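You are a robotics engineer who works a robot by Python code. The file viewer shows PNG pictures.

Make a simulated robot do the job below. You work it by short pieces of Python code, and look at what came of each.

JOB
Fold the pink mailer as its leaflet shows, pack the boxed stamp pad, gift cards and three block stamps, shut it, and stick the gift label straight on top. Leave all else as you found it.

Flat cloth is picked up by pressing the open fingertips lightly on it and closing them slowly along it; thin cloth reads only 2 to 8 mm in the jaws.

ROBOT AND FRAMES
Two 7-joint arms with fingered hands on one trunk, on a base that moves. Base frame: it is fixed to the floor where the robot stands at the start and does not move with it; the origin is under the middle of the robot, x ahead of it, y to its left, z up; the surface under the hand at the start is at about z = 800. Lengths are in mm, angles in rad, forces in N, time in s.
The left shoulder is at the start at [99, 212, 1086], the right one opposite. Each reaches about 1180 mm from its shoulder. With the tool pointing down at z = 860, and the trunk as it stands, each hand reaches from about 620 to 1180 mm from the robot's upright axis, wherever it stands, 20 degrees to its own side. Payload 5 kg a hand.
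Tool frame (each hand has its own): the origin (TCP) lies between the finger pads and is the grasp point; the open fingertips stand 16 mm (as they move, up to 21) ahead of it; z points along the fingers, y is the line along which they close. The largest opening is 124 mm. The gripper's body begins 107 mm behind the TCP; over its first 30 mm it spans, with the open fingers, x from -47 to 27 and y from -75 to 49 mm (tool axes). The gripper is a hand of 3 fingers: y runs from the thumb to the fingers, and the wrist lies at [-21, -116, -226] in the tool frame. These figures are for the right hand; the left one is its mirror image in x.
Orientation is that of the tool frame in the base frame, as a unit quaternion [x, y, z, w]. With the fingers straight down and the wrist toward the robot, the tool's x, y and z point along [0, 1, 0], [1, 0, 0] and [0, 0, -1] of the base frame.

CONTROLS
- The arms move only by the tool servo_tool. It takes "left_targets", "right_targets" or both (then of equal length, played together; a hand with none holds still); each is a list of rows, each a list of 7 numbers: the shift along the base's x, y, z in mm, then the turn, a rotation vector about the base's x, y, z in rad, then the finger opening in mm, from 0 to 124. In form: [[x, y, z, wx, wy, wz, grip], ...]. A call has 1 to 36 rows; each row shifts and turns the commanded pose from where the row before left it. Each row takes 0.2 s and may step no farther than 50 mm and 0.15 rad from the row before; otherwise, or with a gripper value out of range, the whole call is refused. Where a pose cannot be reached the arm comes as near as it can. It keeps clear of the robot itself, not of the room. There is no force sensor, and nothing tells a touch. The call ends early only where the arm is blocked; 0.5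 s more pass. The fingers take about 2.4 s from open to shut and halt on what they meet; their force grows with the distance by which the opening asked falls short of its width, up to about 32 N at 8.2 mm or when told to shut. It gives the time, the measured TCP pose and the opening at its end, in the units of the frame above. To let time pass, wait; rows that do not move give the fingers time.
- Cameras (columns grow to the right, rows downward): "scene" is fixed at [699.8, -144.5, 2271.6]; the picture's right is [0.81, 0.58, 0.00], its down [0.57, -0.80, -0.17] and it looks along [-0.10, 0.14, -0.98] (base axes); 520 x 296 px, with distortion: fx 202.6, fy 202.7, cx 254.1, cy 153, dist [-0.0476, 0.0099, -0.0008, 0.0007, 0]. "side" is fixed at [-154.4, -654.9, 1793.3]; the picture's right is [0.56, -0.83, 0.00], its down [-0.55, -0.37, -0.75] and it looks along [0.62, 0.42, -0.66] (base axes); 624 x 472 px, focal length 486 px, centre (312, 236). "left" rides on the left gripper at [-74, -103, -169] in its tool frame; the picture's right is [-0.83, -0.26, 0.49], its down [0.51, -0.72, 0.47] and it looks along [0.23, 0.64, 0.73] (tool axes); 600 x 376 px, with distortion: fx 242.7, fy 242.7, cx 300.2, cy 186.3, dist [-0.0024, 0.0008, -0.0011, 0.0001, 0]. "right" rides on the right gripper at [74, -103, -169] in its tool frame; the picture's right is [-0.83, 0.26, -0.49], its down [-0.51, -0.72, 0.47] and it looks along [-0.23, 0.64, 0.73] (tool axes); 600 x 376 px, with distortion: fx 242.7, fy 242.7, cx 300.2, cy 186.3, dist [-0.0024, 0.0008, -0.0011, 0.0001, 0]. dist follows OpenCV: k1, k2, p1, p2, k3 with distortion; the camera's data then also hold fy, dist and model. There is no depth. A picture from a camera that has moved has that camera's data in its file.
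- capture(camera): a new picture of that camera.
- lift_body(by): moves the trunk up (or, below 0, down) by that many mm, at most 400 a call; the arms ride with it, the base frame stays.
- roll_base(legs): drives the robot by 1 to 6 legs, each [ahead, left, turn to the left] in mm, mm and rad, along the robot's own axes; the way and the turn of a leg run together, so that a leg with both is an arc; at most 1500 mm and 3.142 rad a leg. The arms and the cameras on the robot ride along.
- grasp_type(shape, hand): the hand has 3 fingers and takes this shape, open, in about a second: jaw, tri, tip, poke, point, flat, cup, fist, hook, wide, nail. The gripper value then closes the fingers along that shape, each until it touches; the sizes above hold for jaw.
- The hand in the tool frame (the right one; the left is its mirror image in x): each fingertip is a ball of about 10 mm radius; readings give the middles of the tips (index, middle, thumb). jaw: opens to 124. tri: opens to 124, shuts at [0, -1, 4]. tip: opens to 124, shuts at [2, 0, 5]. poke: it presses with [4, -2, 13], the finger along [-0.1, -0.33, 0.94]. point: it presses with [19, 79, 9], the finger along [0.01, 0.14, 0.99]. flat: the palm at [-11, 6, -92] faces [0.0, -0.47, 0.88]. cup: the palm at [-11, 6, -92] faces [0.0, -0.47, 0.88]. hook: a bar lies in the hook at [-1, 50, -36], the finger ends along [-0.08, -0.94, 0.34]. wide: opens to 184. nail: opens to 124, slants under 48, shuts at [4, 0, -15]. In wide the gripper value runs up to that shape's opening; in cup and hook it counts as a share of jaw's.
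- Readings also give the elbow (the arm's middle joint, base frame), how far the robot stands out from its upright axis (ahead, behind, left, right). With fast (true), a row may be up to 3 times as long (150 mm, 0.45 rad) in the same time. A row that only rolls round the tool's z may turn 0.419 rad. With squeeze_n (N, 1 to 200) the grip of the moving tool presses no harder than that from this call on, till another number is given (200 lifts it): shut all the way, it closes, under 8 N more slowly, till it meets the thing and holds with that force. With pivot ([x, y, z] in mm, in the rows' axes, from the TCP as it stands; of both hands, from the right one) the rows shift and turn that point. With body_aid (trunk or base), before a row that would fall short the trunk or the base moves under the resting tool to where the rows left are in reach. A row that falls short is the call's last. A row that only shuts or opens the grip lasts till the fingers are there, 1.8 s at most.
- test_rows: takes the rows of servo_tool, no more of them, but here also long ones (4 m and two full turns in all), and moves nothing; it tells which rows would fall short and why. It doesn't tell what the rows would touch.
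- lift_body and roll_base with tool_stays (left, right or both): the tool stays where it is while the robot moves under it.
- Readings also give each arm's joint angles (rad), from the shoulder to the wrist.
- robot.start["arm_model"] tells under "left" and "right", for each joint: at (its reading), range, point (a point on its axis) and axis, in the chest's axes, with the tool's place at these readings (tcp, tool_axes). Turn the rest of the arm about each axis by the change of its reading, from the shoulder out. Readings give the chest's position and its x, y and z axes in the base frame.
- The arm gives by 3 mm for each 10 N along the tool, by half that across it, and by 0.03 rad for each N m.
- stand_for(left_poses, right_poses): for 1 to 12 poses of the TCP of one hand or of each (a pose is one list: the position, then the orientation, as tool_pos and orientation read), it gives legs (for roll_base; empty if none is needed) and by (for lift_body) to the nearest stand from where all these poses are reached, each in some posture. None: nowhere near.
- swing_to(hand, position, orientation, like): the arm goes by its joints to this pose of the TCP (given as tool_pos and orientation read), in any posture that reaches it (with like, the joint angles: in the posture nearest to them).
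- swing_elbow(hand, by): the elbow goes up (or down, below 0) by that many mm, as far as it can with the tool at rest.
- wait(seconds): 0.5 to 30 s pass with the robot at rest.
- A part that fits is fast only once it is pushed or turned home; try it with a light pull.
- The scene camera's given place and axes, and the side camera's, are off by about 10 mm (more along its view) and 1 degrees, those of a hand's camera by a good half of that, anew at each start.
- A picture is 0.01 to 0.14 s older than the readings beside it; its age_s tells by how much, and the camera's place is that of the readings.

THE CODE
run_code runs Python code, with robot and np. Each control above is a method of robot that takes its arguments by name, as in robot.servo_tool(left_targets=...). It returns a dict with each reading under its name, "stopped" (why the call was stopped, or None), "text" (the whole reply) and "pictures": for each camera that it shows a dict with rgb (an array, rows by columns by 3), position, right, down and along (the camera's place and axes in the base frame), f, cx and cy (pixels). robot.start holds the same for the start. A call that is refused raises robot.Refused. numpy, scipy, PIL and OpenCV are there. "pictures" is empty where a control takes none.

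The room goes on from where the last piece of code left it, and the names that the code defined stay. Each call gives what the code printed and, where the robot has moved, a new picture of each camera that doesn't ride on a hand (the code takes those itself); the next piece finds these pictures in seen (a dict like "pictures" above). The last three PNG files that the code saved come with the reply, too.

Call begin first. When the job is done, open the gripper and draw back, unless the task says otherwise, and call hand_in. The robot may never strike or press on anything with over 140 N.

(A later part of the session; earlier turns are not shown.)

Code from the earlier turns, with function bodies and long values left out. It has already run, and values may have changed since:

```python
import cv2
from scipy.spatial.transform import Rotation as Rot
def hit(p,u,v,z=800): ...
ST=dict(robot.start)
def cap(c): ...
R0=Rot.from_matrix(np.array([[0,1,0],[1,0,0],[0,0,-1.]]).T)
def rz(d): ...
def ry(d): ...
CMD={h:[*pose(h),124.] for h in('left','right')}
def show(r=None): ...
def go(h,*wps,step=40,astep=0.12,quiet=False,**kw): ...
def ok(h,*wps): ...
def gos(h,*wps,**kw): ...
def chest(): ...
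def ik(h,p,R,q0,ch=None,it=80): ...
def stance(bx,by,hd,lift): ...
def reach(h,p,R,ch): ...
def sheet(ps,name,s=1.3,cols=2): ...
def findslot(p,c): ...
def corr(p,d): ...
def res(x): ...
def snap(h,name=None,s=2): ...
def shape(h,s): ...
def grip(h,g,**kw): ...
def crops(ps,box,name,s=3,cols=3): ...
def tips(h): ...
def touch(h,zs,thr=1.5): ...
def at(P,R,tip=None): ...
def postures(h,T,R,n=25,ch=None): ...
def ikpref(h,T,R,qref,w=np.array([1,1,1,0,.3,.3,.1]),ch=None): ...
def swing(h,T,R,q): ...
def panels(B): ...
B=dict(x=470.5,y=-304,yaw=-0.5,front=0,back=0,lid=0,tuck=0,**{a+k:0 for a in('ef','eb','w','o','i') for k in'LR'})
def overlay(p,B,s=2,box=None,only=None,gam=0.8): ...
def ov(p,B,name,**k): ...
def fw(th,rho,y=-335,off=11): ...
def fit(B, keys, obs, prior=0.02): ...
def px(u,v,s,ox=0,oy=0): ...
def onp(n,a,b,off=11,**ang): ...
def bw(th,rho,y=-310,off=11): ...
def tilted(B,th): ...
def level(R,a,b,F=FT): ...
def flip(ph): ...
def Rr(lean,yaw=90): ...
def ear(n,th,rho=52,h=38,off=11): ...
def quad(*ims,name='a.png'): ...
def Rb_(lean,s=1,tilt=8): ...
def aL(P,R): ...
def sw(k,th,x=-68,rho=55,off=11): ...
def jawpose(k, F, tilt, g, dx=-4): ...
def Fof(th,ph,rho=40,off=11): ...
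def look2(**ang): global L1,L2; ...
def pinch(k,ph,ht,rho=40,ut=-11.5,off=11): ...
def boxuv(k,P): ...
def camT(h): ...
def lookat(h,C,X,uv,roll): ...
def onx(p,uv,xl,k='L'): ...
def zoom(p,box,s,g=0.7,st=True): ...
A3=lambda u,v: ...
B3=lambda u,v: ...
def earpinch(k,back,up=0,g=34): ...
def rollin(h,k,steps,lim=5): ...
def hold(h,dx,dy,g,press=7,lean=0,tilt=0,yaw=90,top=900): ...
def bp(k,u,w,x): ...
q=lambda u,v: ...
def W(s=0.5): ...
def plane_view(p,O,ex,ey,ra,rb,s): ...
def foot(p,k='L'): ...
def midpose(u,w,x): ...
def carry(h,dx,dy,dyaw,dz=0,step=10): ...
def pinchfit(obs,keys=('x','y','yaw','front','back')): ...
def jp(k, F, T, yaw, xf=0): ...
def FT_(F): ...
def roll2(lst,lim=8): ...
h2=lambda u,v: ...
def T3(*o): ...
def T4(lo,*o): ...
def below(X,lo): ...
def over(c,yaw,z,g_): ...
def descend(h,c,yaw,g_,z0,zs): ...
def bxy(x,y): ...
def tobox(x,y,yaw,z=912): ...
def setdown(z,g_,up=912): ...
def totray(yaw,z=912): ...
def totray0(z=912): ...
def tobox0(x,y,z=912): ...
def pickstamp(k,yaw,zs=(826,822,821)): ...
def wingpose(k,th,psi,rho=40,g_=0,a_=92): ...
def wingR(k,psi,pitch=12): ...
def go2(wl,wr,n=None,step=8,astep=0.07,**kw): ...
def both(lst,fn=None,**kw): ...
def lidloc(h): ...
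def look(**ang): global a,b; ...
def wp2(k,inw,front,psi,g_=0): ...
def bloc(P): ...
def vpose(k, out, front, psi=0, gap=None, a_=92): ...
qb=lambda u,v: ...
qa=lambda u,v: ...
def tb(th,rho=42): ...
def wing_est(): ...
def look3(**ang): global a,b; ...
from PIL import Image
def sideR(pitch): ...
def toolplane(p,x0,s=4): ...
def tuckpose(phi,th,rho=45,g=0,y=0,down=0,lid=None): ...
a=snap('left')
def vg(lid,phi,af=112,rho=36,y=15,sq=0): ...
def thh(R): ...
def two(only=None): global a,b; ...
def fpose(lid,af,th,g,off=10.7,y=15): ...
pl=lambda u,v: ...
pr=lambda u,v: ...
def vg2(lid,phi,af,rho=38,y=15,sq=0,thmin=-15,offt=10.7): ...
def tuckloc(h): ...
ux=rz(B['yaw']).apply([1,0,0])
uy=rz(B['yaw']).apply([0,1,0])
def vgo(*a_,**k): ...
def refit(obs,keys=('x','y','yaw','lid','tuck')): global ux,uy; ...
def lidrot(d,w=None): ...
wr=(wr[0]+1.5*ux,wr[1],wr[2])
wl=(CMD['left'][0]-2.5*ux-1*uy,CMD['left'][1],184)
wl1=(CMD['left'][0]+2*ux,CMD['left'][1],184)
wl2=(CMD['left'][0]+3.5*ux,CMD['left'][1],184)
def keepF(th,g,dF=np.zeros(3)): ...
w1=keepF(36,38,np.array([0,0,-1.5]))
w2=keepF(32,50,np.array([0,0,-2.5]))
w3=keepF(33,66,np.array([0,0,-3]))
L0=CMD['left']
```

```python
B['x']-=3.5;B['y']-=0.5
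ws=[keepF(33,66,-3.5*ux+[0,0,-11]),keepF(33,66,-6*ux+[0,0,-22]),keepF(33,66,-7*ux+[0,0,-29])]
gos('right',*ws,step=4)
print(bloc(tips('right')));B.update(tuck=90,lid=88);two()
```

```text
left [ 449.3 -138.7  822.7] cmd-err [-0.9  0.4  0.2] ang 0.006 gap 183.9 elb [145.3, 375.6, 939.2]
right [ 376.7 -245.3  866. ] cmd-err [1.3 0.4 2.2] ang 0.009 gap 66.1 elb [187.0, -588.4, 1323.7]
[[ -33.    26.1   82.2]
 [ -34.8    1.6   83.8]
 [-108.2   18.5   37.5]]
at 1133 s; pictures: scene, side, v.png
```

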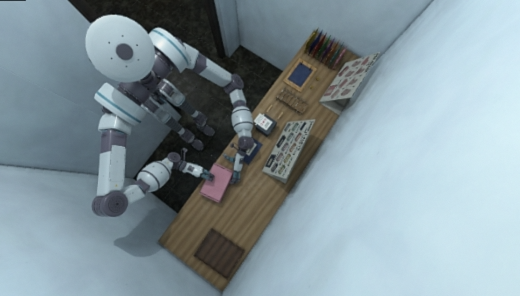

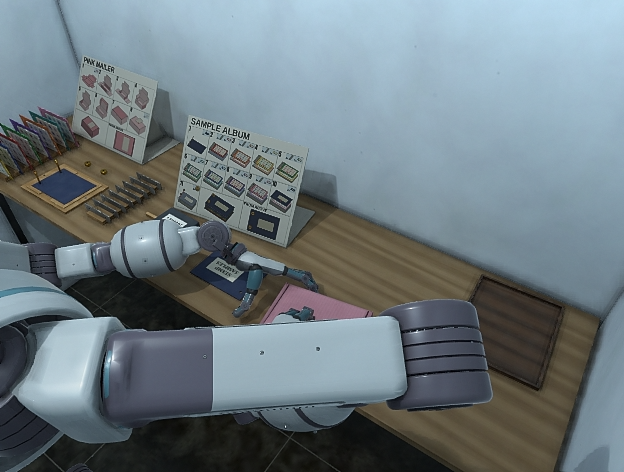

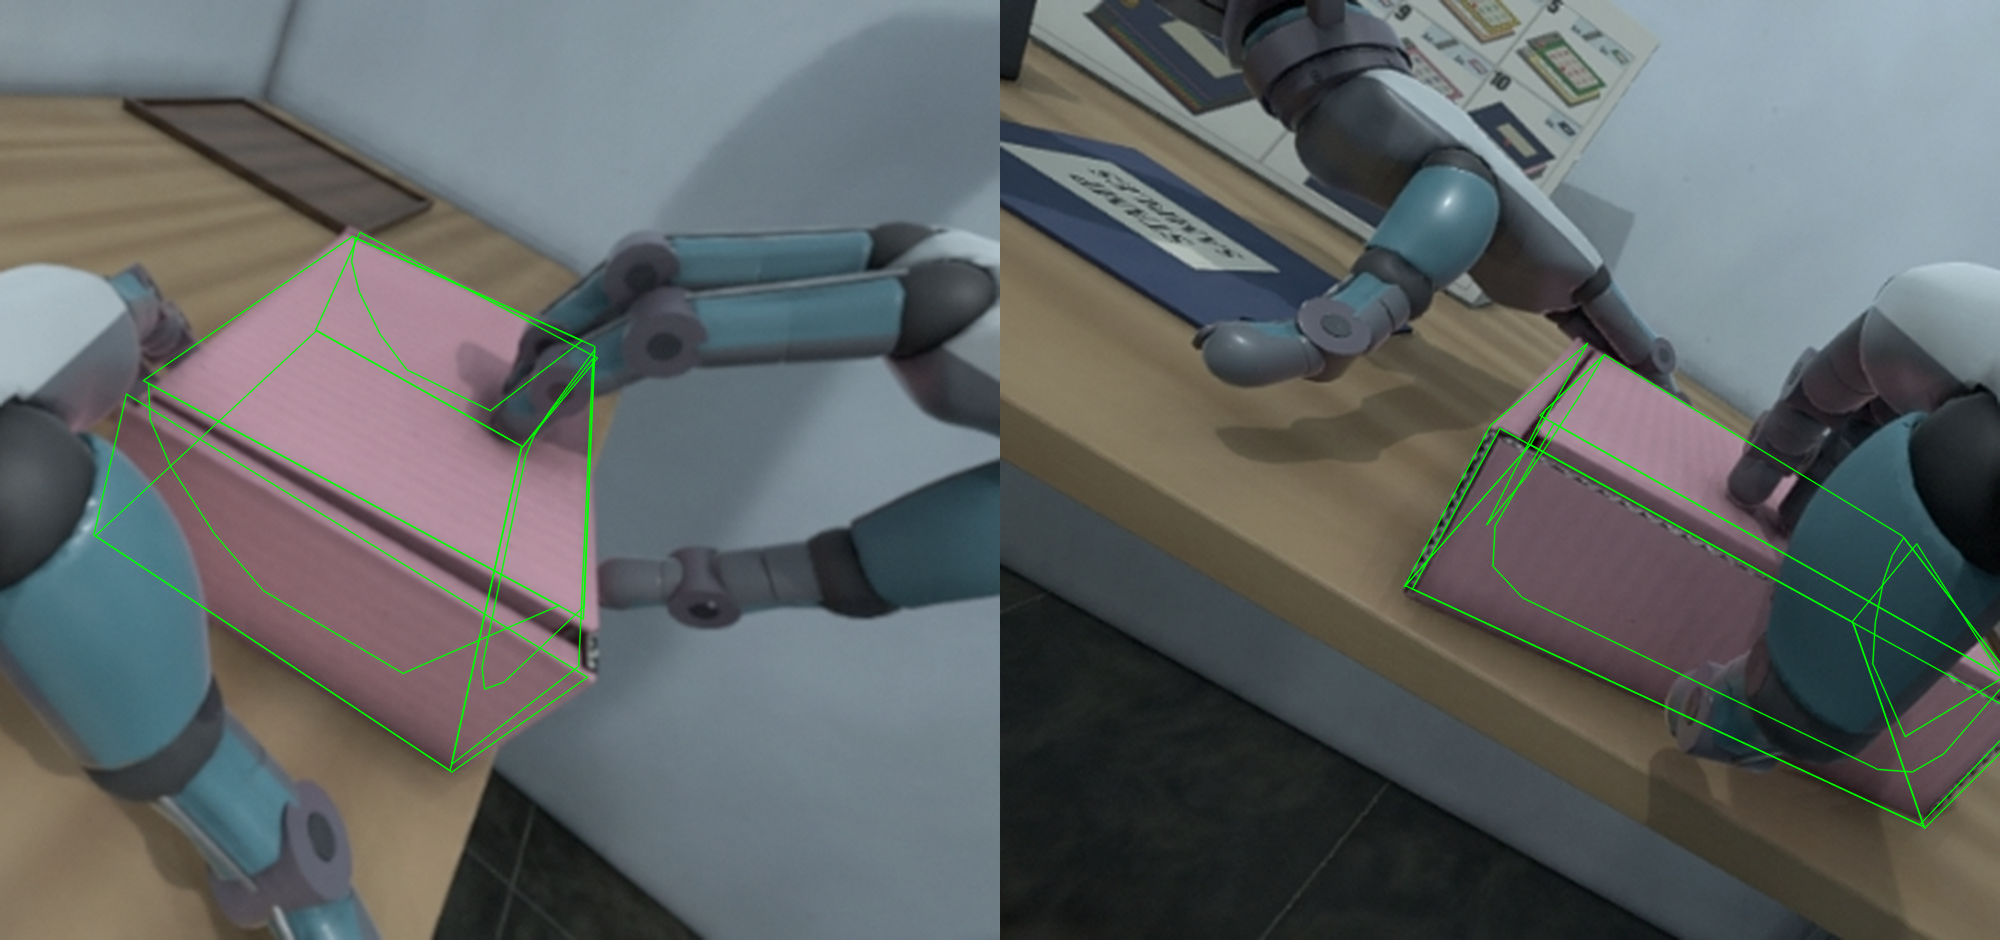

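```python
go('right',keepF(33,66,np.array([0,0,-5.])),step=2.5);print(bloc(tips('right')))
go('right',keepF(33,66,np.array([0,0,-5.])),step=2.5);print(bloc(tips('right')))
W(0.5)
a1=snap('left');b1=snap('right')
go('right',keepF(33,66,np.array([0,0,10.])),keepF(33,66,np.array([0,0,22.])),step=4);W(1.0);print(bloc(tips('right')))
a=snap('left');b=snap('right')
Image.fromarray(np.vstack([np.hstack([overlay(p,None,4,box=(230,80,480,300)),overlay(q_,None,4,box=(150,110,400,330))]) for p,q_ in((a1,b1),(a,b))])).save('v.png')
```

```text
left [ 449.3 -138.8  822.8] cmd-err [-0.9  0.3  0.3] ang 0.006 gap 183.9 elb [145.3, 375.6, 939.2]
right [ 375.6 -245.7  860.5] cmd-err [ 0.2 -0.   1.7] ang 0.005 gap 65.0 elb [190.8, -588.8, 1320.7]
[[ -34.1   25.7   76.7]
 [ -35.9    1.4   77.5]
 [-109.3   18.3   32. ]]
left [ 449.2 -140.2  824.1] cmd-err [-1.  -1.1  1.6] ang 0.006 gap 183.9 elb [145.3, 375.6, 939.2]
right [ 373.4 -245.9  858.2] cmd-err [-2.  -0.2  4.4] ang 0.004 gap 65.7 elb [192.8, -585.7, 1318.7]
[[ -36.5   25.8   74.7]
 [ -37.3    1.3   75.7]
 [-111.3   18.4   29.4]]
left [ 449.9 -139.3  822.1] cmd-err [-0.3 -0.2 -0.4] ang 0.006 gap 183.9 elb [147.3, 377.7, 941.2]
right [ 376.4 -247.4  876.8] cmd-err [ 1.  -1.7  1. ] ang 0.007 gap 65.3 elb [181.6, -591.5, 1334.5]
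[[ -33.7   25.2   93.1]
 [ -34.5    0.7   94. ]
 [-108.9   17.9   48.4]]
at 1137 s; pictures: scene, side, v.png
```

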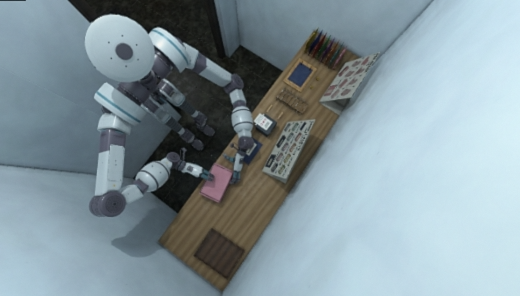

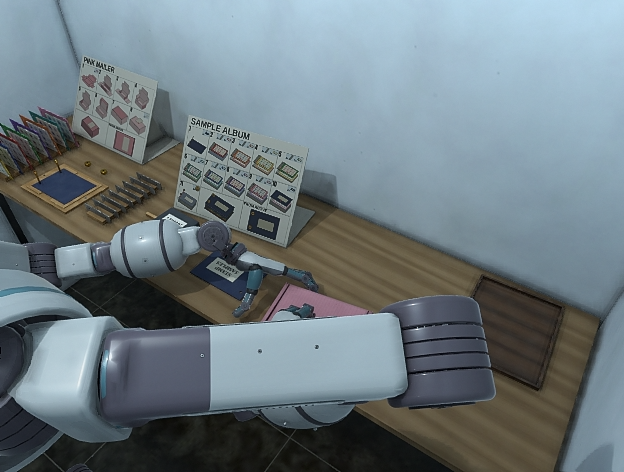

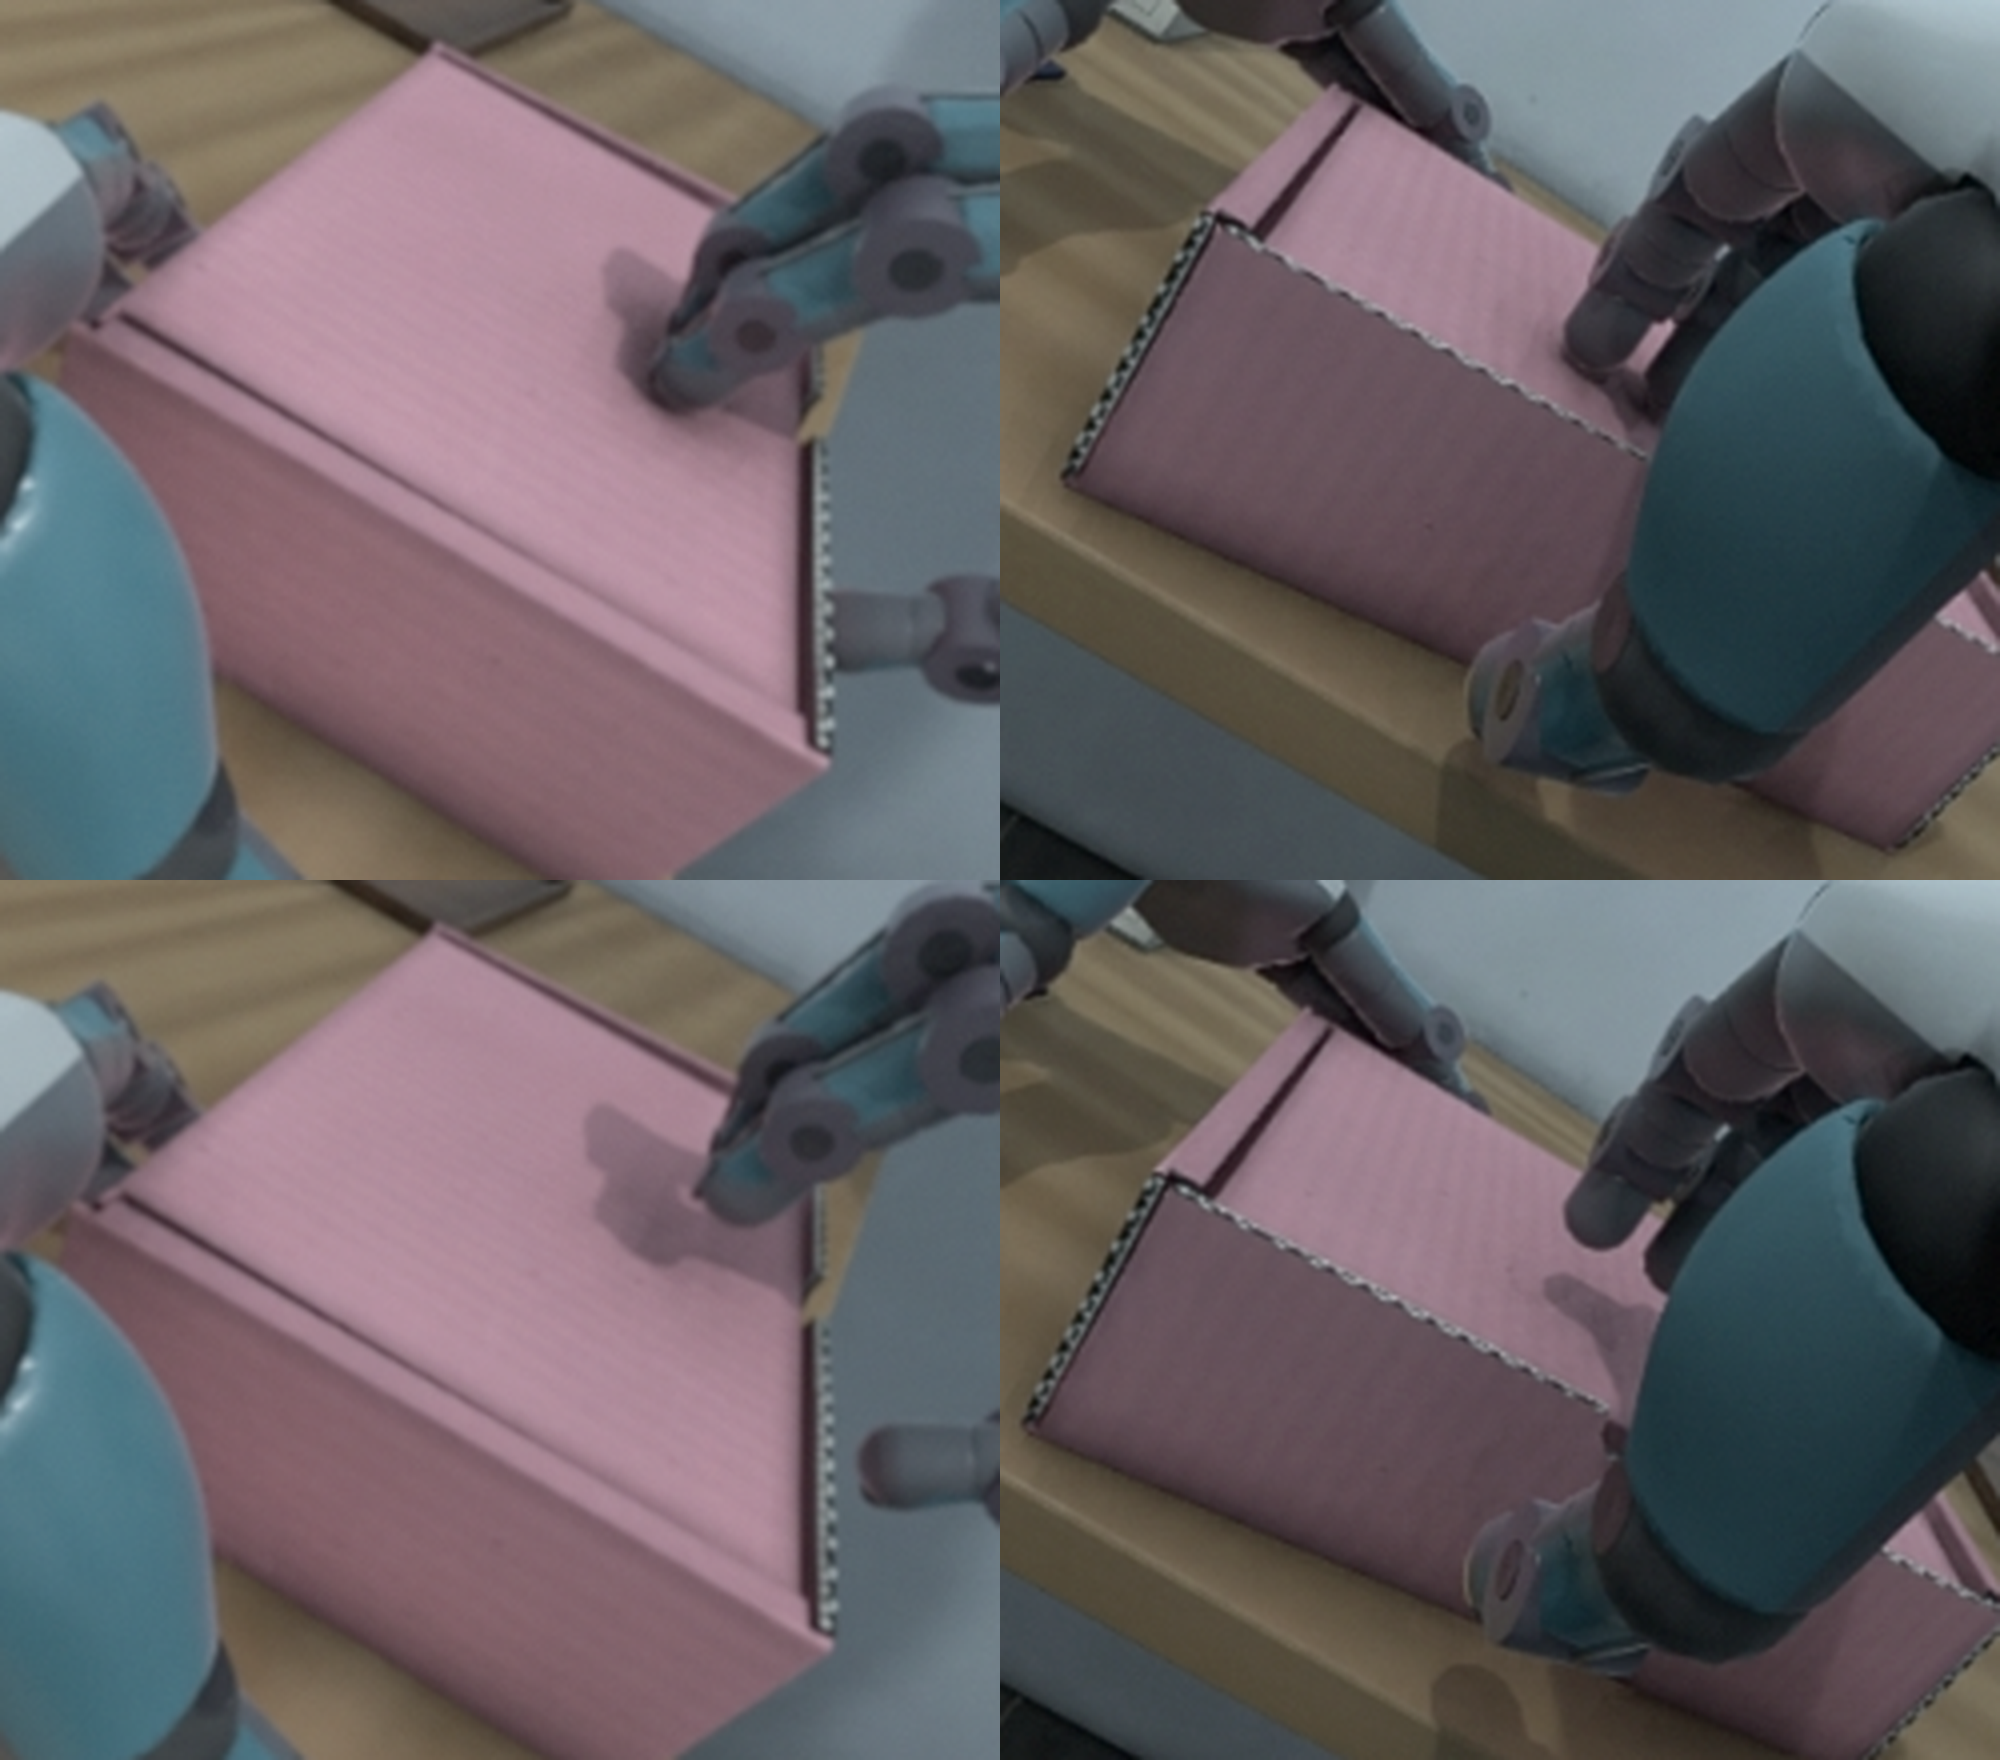

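```python
B.update(lid=93,tuck=88)
L0=CMD['left'];R_=CMD['right']
go('right',(R_[0]+[-5,0,60],R_[1],66),step=20,quiet=True)
gos('left',(L0[0]+10*ux+[0,0,20],L0[1],184),(L0[0]+10*ux+10*uy+[0,0,130],L0[1],184),step=20,quiet=True)
shape('left','jaw')
Rp=rz(90)*R0
print(ok('right',([400,-300,990],rz(30)*ry(-15)*R0,110),([400,-330,990],rz(60)*ry(-5)*R0,110),([345,-260,930],Rp,110),([345,-260,840],Rp,110)))
gos('left',([440,-60,1000],rz(-55)*ry(-10)*R0,40),step=25)
print(ST['right_joint angles'],ST['left_joint angles'])
import os,glob
print(sorted(glob.glob('*.png')))
```

```text
jaw [[-8.1, 72.0, 3.6], [15.8, 75.8, 4.2], [-0.9, -74.1, 1.1]] 124.1 None
True
left [ 438.8  -60.4 1001. ] cmd-err [-1.2 -0.4  1. ] ang 0.009 gap 44.2 elb [206.5, 461.3, 1053.5]
right [ 369.  -245.9  938.1] cmd-err [-1.4 -0.2  2.3] ang 0.007 gap 65.3 elb [147.6, -609.1, 1375.6]
[-0.826, 2.135, 0.251, 2.477, -0.536, -1.278, 2.253] [1.194, 0.613, -0.979, 2.136, 0.873, -1.166, 0.302]
['a.png', 'b.png', 'c.png', 'left.png', 'right.png', 'side.png', 'v.png', 'w.png']
at 1144 s; pictures: scene, side
```

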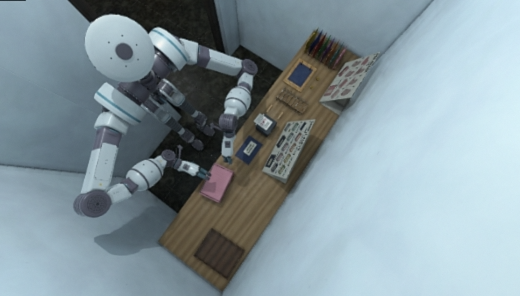

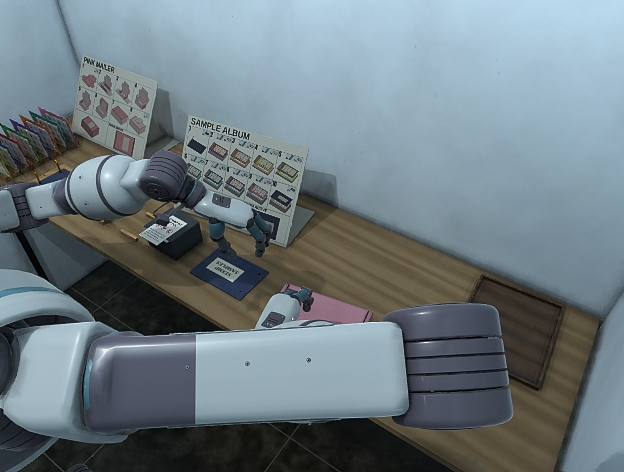

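```python
gos('right',([400,-300,990],rz(30)*ry(-15)*R0,110),([420,-420,1030],rz(50)*ry(-10)*R0,110),step=30)
print(ST['right_joint angles'])
swing('right',[420,-470,1020],rz(55)*ry(-10)*R0,[-0.1,1.2,0.7,2.0,1.9,-1.2,-0.8])
a=snap('left');b=snap('right')
ON3=['lid','front','oL','oR','rL','rR']
Image.fromarray(np.hstack([overlay(a,B,2.5,box=(200,0,600,376),only=ON3),overlay(b,B,2.5,box=(0,0,400,376),only=ON3)])).save('v.png')
```

```text
left [ 439.2  -60.5 1000.8] cmd-err [-0.8 -0.5  0.8] ang 0.008 gap 41.2 elb [207.9, 460.2, 1052.4]
right [ 418.9 -422.  1029.9] cmd-err [-1.1 -2.  -0.1] ang 0.009 gap 108.8 elb [-42.4, -671.3, 1419.0]
[0.103, 1.847, -0.12, 1.974, -0.674, 0.499, 2.077]
None [-0.232, 1.562, 0.398, 1.841, 2.196, -0.831, -1.012] [664.0, 260.0, 554.0, 776.0]
left [ 439.1  -60.4 1000.9] cmd-err [-0.9 -0.4  0.9] ang 0.008 gap 41.2 elb [206.5, 462.0, 1051.2]
right [ 420.8 -470.1 1018.4] cmd-err [ 0.8 -0.1 -1.6] ang 0.001 gap 108.8 elb [-76.2, -691.2, 1300.9]
at 1153 s; pictures: scene, side, v.png
```

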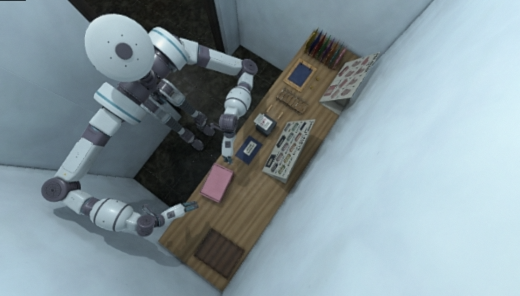

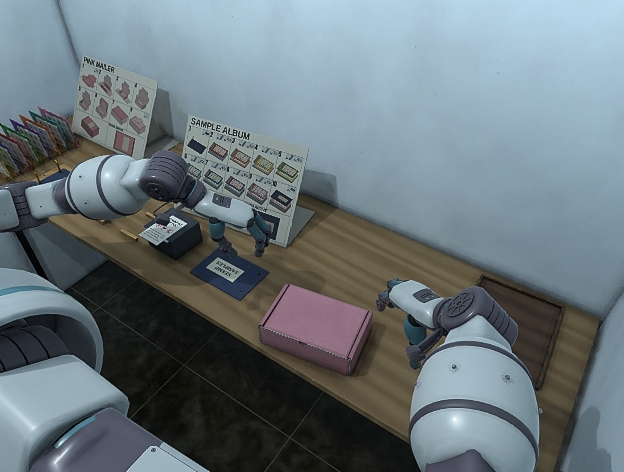

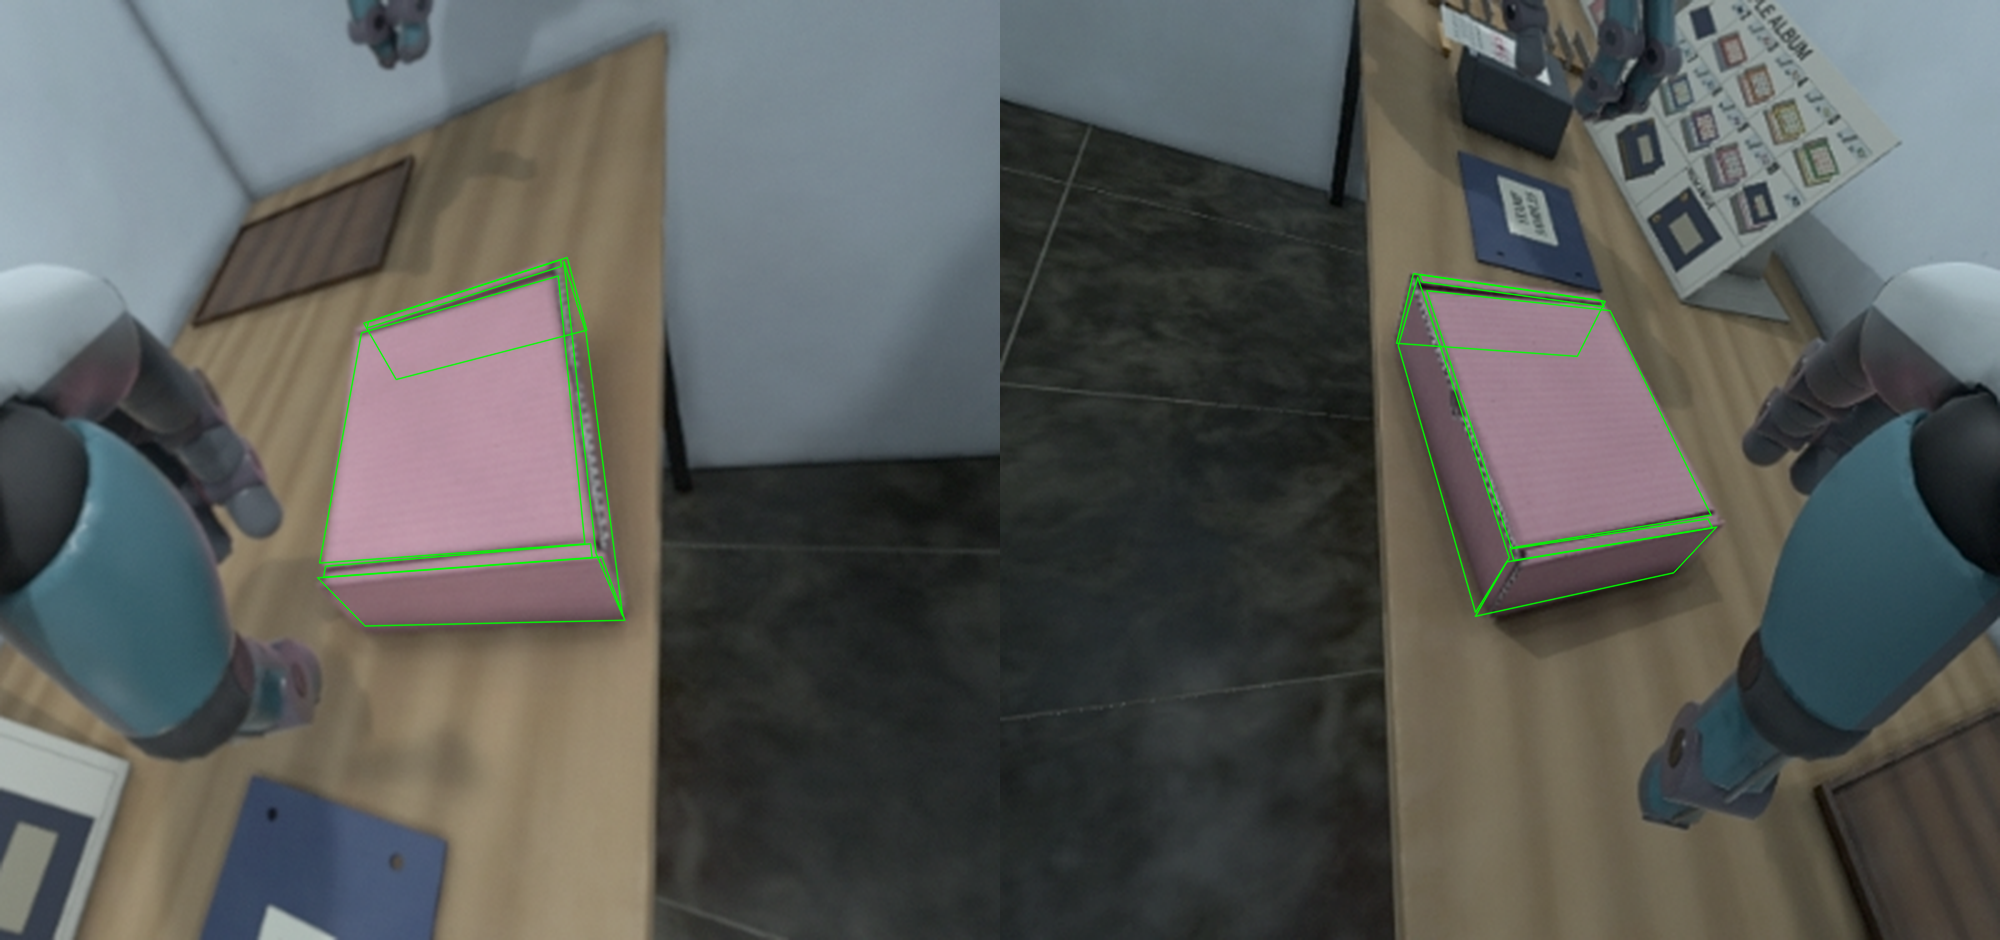

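```python
Rp=ry(-12)*rz(96)*R0
t3=Rp.apply([[9,65,4.5],[-16,65,4.5],[0,-65,3]]);print(t3,Rp.apply([0,0,1]))
p0=np.array([335,-262,843.]);
print(ok('right',([350,-330,980],Rp,110),(p0+[0,0,80],Rp,110),(p0,Rp,110),(p0+[56,0,0],Rp,110)))
go('right',([350,-330,980],Rp,110),(p0+[0,0,80],Rp,110),step=30);print(ST['stands out'])
go('right',(p0,Rp,110),step=20,quiet=True);print(bloc(tips('right')))
go('right',(p0+[56,-4,0],Rp,110),step=5);print(tips('right'))
go('right',(p0+[40,-4,0],Rp,110),(p0+[30,-4,70],Rp,110),([420,-440,1000],rz(55)*ry(-10)*R0,60),step=25)
B.update(x=487,y=-260,yaw=-1)
a=snap('left');b=snap('right')
Image.fromarray(np.hstack([overlay(a,B,2.5,box=(200,0,600,376),only=ON3),overlay(b,B,2.5,box=(0,0,400,376),only=ON3)])).save('v.png')
```

```text
[[-14.5  63.7  -7.7]
 [  9.9  66.3  -2.5]
 [  7.3 -64.6  -1.5]] [ 0.2 -0.  -1. ]
True
left [ 439.3  -60.2 1001.1] cmd-err [-0.7 -0.2  1.1] ang 0.008 gap 41.2 elb [208.9, 462.0, 1051.9]
right [ 337.1 -261.   923.7] cmd-err [2.1 1.  0.7] ang 0.002 gap 108.8 elb [76.9, -644.1, 1407.0]
[664.0, 260.0, 554.0, 738.0]
[[-121.4   69.8   34.5]
 [ -97.2   68.9   39.4]
 [-116.8  -60.3   41.4]]
left [ 438.8  -60.6 1001.1] cmd-err [-1.2 -0.6  1.1] ang 0.008 gap 41.2 elb [207.6, 462.6, 1051.3]
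right [ 390.8 -265.1  843. ] cmd-err [-0.2  0.9  0. ] ang 0.003 gap 109.0 elb [135.6, -621.9, 1352.8]
[[ 376.8 -202.2  834.8]
 [ 399.7 -198.6  839.2]
 [ 399.4 -330.3  842. ]]
left [ 439.1  -60.5 1000.8] cmd-err [-0.9 -0.5  0.8] ang 0.008 gap 41.2 elb [207.6, 462.6, 1051.3]
right [ 420.2 -438.2  999.5] cmd-err [ 0.2  1.8 -0.5] ang 0.010 gap 61.5 elb [-63.0, -689.0, 1319.8]
at 1163 s; pictures: scene, side, v.png
```

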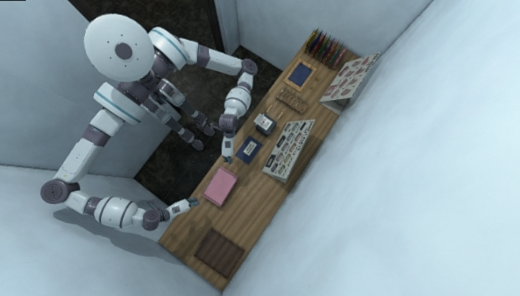

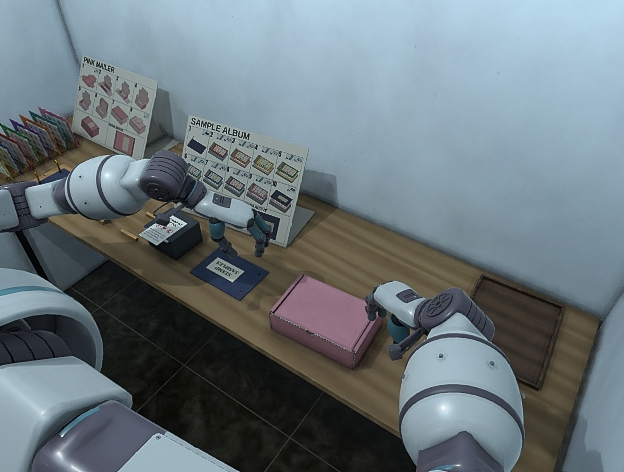

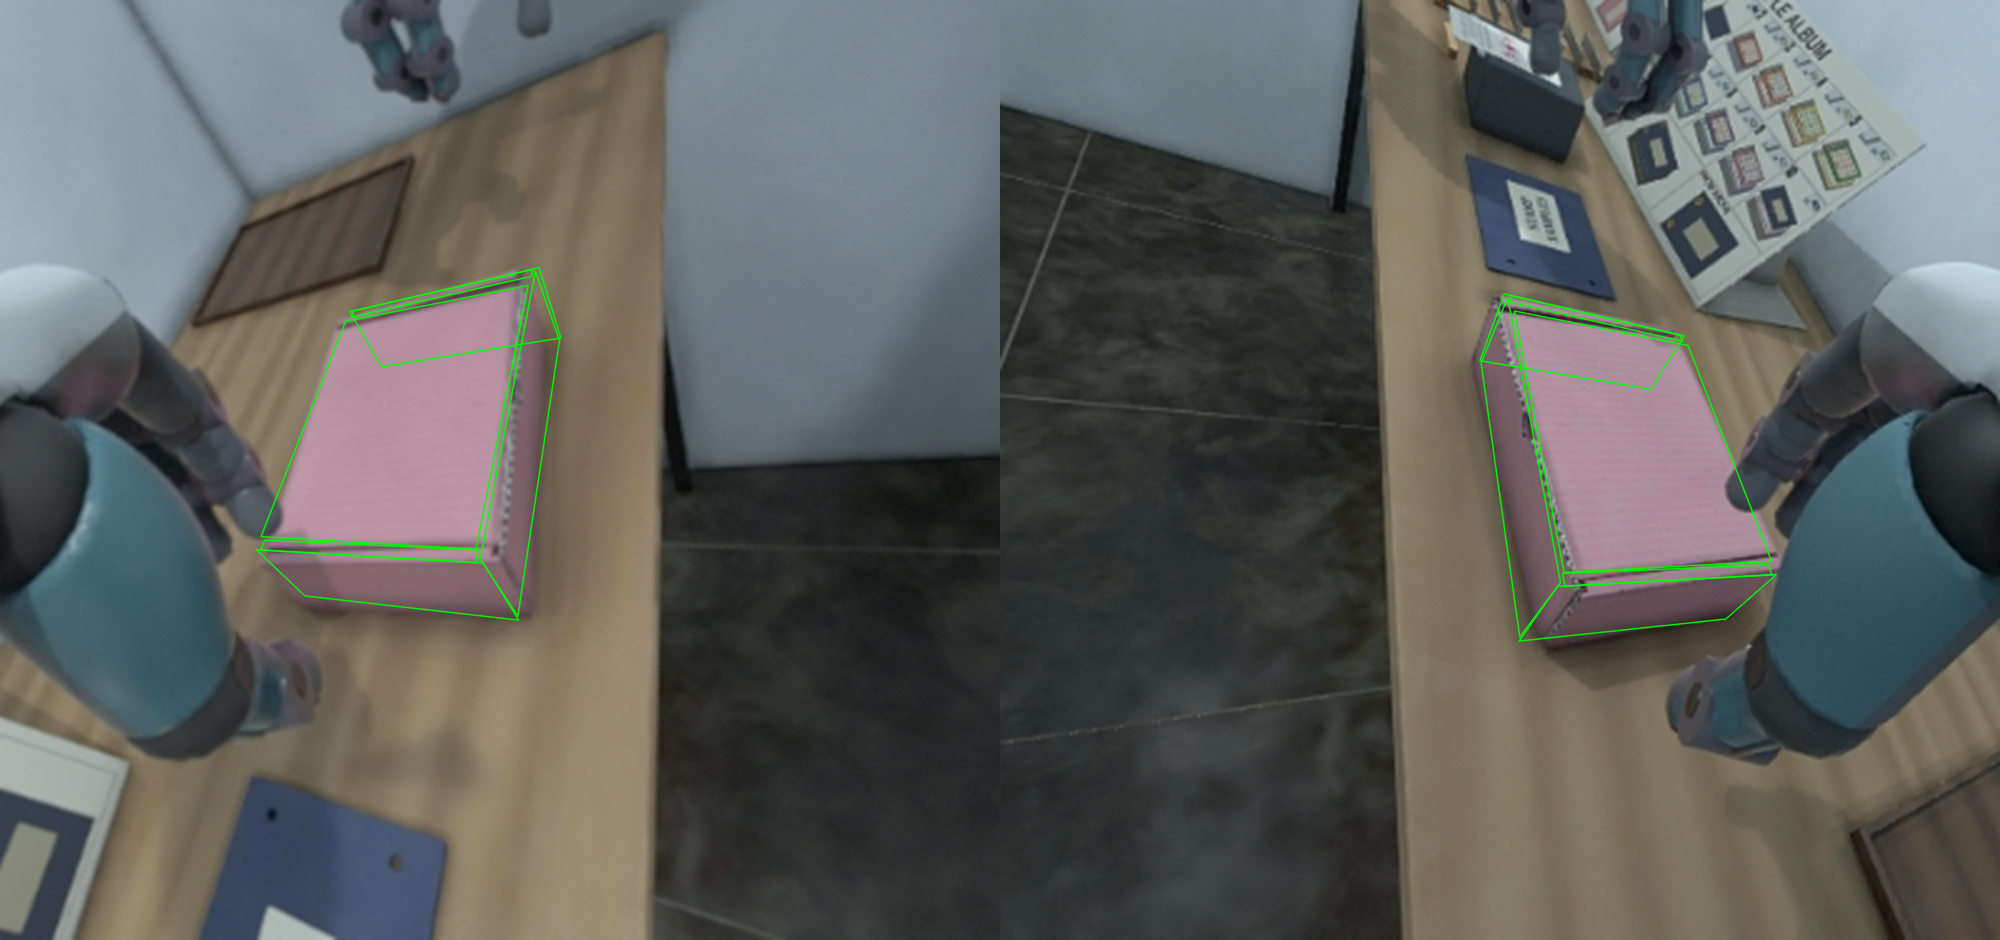

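```python
obs=[(a,'front',(-67.5,113),pl(497,553)),(a,'base',(-74.3,115.5),pl(533,614)),(a,'front',(-67.5,-113),pl(527,274)),(a,'lid',(0,-105),pl(338,327)),
(b,'front',(-67.5,-113),pr(1580,587)),(b,'base',(-74.3,-115.5),pr(1546,648)),(b,'front',(-67.5,113),pr(1497,302)),(b,'base',(-74.3,115.5),pr(1472,362)),(b,'lid',(0,105),pr(1683,343))]
fit(B,['x','y','yaw'],obs)
s_=cap('side')
print([hit(s_,u,v,802) for u,v in((78,147),(143,163))])
```

```text
{'x': 488.2, 'y': -259.7, 'yaw': 3.2} res [-0.8 -1.1 -0.9 -0.7 -2.3 -1.6 -1.5  0.3 -0.3  0.8 -3.3 -0.7  0.4 -1.  -0.3  0.7 -1.5 -1.7]
[array([ 696.6, 1031.4,  802. ]), array([762.1, 733. , 802. ])]
at 1163 s; pictures: none, as the robot has not moved
```

```python
for roll in(-40,-20,0,20,40):
    T,R=lookat('left',np.array([470,760,1060.]),[765,800,870],(400,170),roll)
    print(roll,T,R.apply([0,0,1]),T+R.apply([21,-116,-226]),ikpref('left',T,R,np.array(ST['left_joint angles']))[1:])
for roll in(-40,-20,0,20,40):
    T,R=lookat('left',np.array([370,270,1130.]),[470,282,868],(420,230),roll)
    print(roll,T,R.apply([0,0,1]),T+R.apply([21,-116,-226]),ikpref('left',T,R,np.array(ST['left_joint angles']))[1:])
```

```text
-40 [581.7 853.7 907.1] [ 0.5 -0.2 -0.9] [ 384.2  831.  1066.6] (np.float64(0.023299527673713245), array([  -1.2,  666.6, 1209. ]))
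-20 [595.7 872.4 932.7] [ 0.4  0.  -0.9] [ 399.3  840.2 1092. ] (np.float64(0.023706527261992995), array([  10.3,  663.1, 1206.8]))
0 [613.2 880.2 961.6] [ 0.4  0.2 -0.9] [ 416.2  838.7 1117.9] (np.float64(0.023296484714502415), array([  21.2,  660. , 1206.5]))
20 [632.3 876.  990.3] [ 0.4  0.4 -0.8] [ 432.8  826.9 1141.1] (np.float64(0.0223999646017696), array([  29.3,  657.7, 1207.5]))
40 [ 650.5  860.3 1015.3] [ 0.5  0.5 -0.7] [ 447.1  806.1 1159. ] (np.float64(0.021518142639713706), array([  33.6,  656.7, 1209. ]))
-40 [410.5 371.5 949.2] [ 0.1 -0.1 -1. ] [ 296.5  340.8 1175.1] (np.float64(0.02329359612591856), array([  -0.3,  667.6, 1214.9]))
-20 [441.9 375.  961.3] [ 0. -0. -1.] [ 322.7  354.3 1185.7] (np.float64(0.022209054991523675), array([   7.7,  665. , 1212. ]))
0 [472.6 366.7 972.7] [ 0.   0.1 -1. ] [ 351.9  357.4 1197. ] (np.float64(0.0201533923000944), array([  25.5,  657. , 1199.6]))
20 [499.1 347.8 981.9] [ 0.1  0.2 -1. ] [ 380.5  349.5 1207.5] (np.float64(0.017472262027530994), array([  50.2,  643.7, 1181.7]))
40 [518.  320.4 987.9] [ 0.1  0.3 -0.9] [ 405.   331.8 1216.1] (np.float64(0.014571936561749488), array([  78.1,  625.9, 1162.6]))
at 1163 s; pictures: none, as the robot has not moved
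```

```python
T1,R1=lookat('left',np.array([370,270,1130.]),[470,282,868],(420,230),-20)
T2,R2=lookat('left',np.array([450,750,1070.]),[765,800,870],(400,170),0)
gos('left',([440,150,1030],rz(-30)*ry(-10)*R0,10),(T1,R1,10),step=35)
d1=snap('left')
gos('left',([460,600,1020],R1,10),(T2,R2,10),step=35)
lf=snap('left')
Image.fromarray(overlay(d1,None,2.5)).save('v.png');Image.fromarray(overlay(lf,None,3,box=(150,0,600,376))).save('w.png')
```

```text
left [441.4 376.3 961.7] cmd-err [-0.5  1.3  0.4] ang 0.007 gap 8.9 elb [0.1, 654.1, 1159.5]
right [ 419.7 -438.2  999.4] cmd-err [-0.3  1.8 -0.6] ang 0.009 gap 59.3 elb [-62.8, -684.4, 1310.6]
left [593.2 875.4 973.8] cmd-err [ 1.1  1.8 -0.4] ang 0.005 gap 9.0 elb [-10.0, 667.5, 1201.6]
right [ 418.9 -438.6  999.1] cmd-err [-1.1  1.4 -0.9] ang 0.009 gap 59.3 elb [-59.4, -685.7, 1316.0]
at 1170 s; pictures: scene, side, v.png, w.png
```

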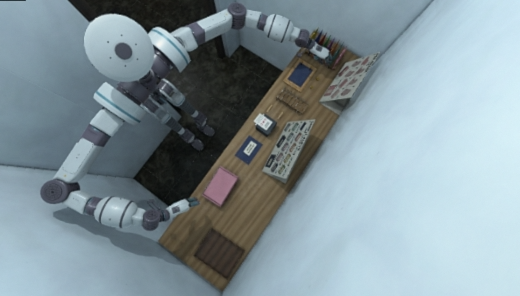

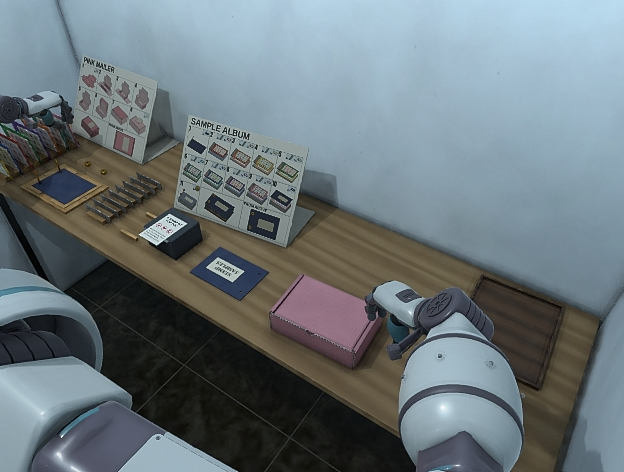

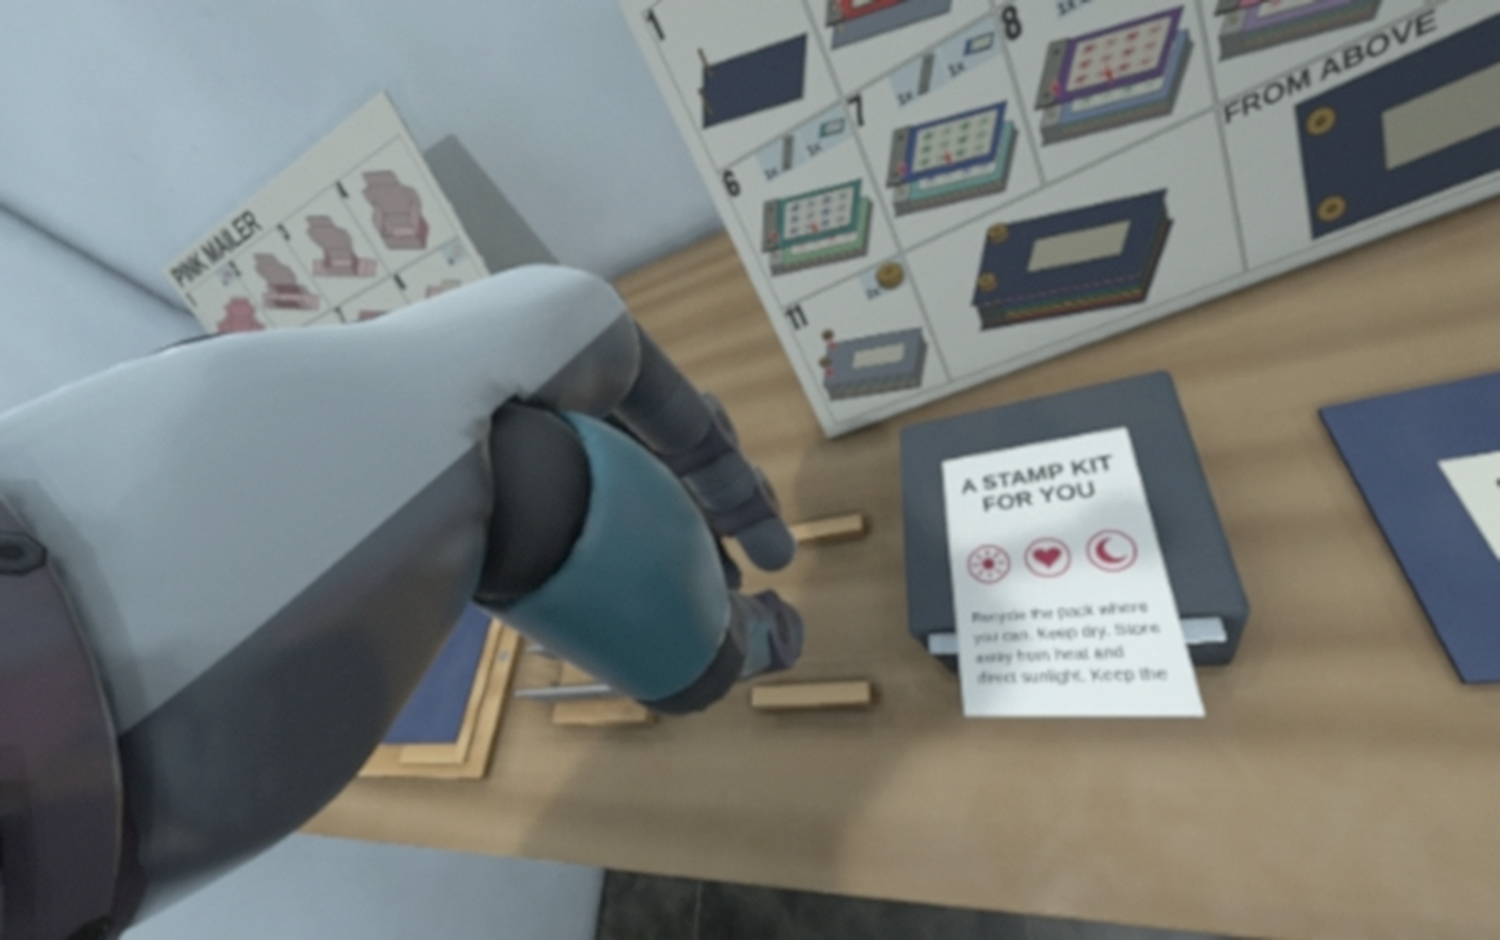

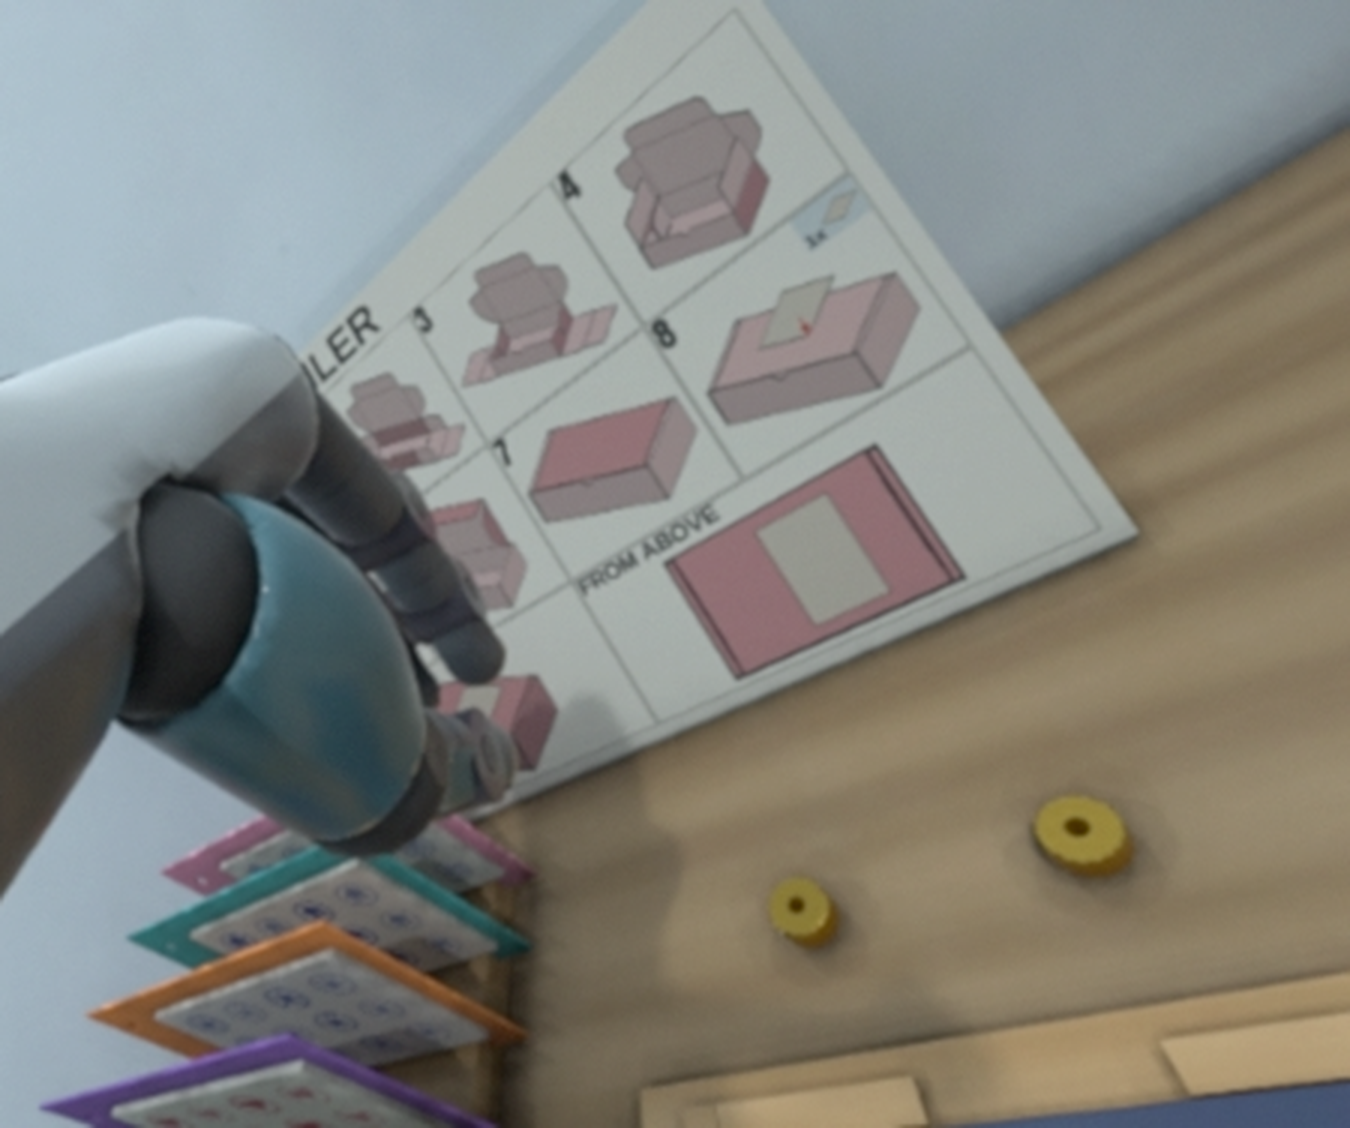

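```python
gos('left',(T2+[-30,-40,40],R2,10),([460,600,1030],R1,10),step=35)
src=np.float32([(666,563),(877,444),(965,579),(738,680)]);dst=np.float32([(-116.5,75.5),(116.5,75.5),(116.5,-75.5),(-116.5,-75.5)])
H=cv2.getPerspectiveTransform(src,dst)
L=cv2.perspectiveTransform(np.float32([[(757,532),(829,494),(890,591),(817,627)]]),H)[0];print(L,L.mean(0))
im=overlay(lf,None,3,box=(150,0,600,376))
H2=np.array([[3,0,500],[0,-3,350],[0,0,1]])@H
Image.fromarray(cv2.warpPerspective(im,H2,(1000,700),flags=cv2.INTER_CUBIC)).save('w.png')
T3,R3=lookat('left',np.array([300,200,1020.]),[460,282,860],(400,230),-10)
print(T3,R3.apply([0,0,1]),ok('left',(T3+[0,0,60],R3,10),(T3,R3,10)))
```

```text
left [ 459.6  598.1 1031. ] cmd-err [-0.4 -1.9  1. ] ang 0.006 gap 9.0 elb [-83.2, 689.2, 1321.7]
right [ 419.1 -438.4  999.1] cmd-err [-0.9  1.6 -0.9] ang 0.009 gap 59.3 elb [-60.9, -690.8, 1316.3]
[[-17.7  57. ]
 [ 58.6  55.7]
 [ 57.7 -56.5]
 [-17.5 -58.8]] [20.3 -0.6]
[427.4 341.7 928.6] [ 0.4  0.3 -0.9] True
at 1173 s; pictures: scene, side, w.png
```

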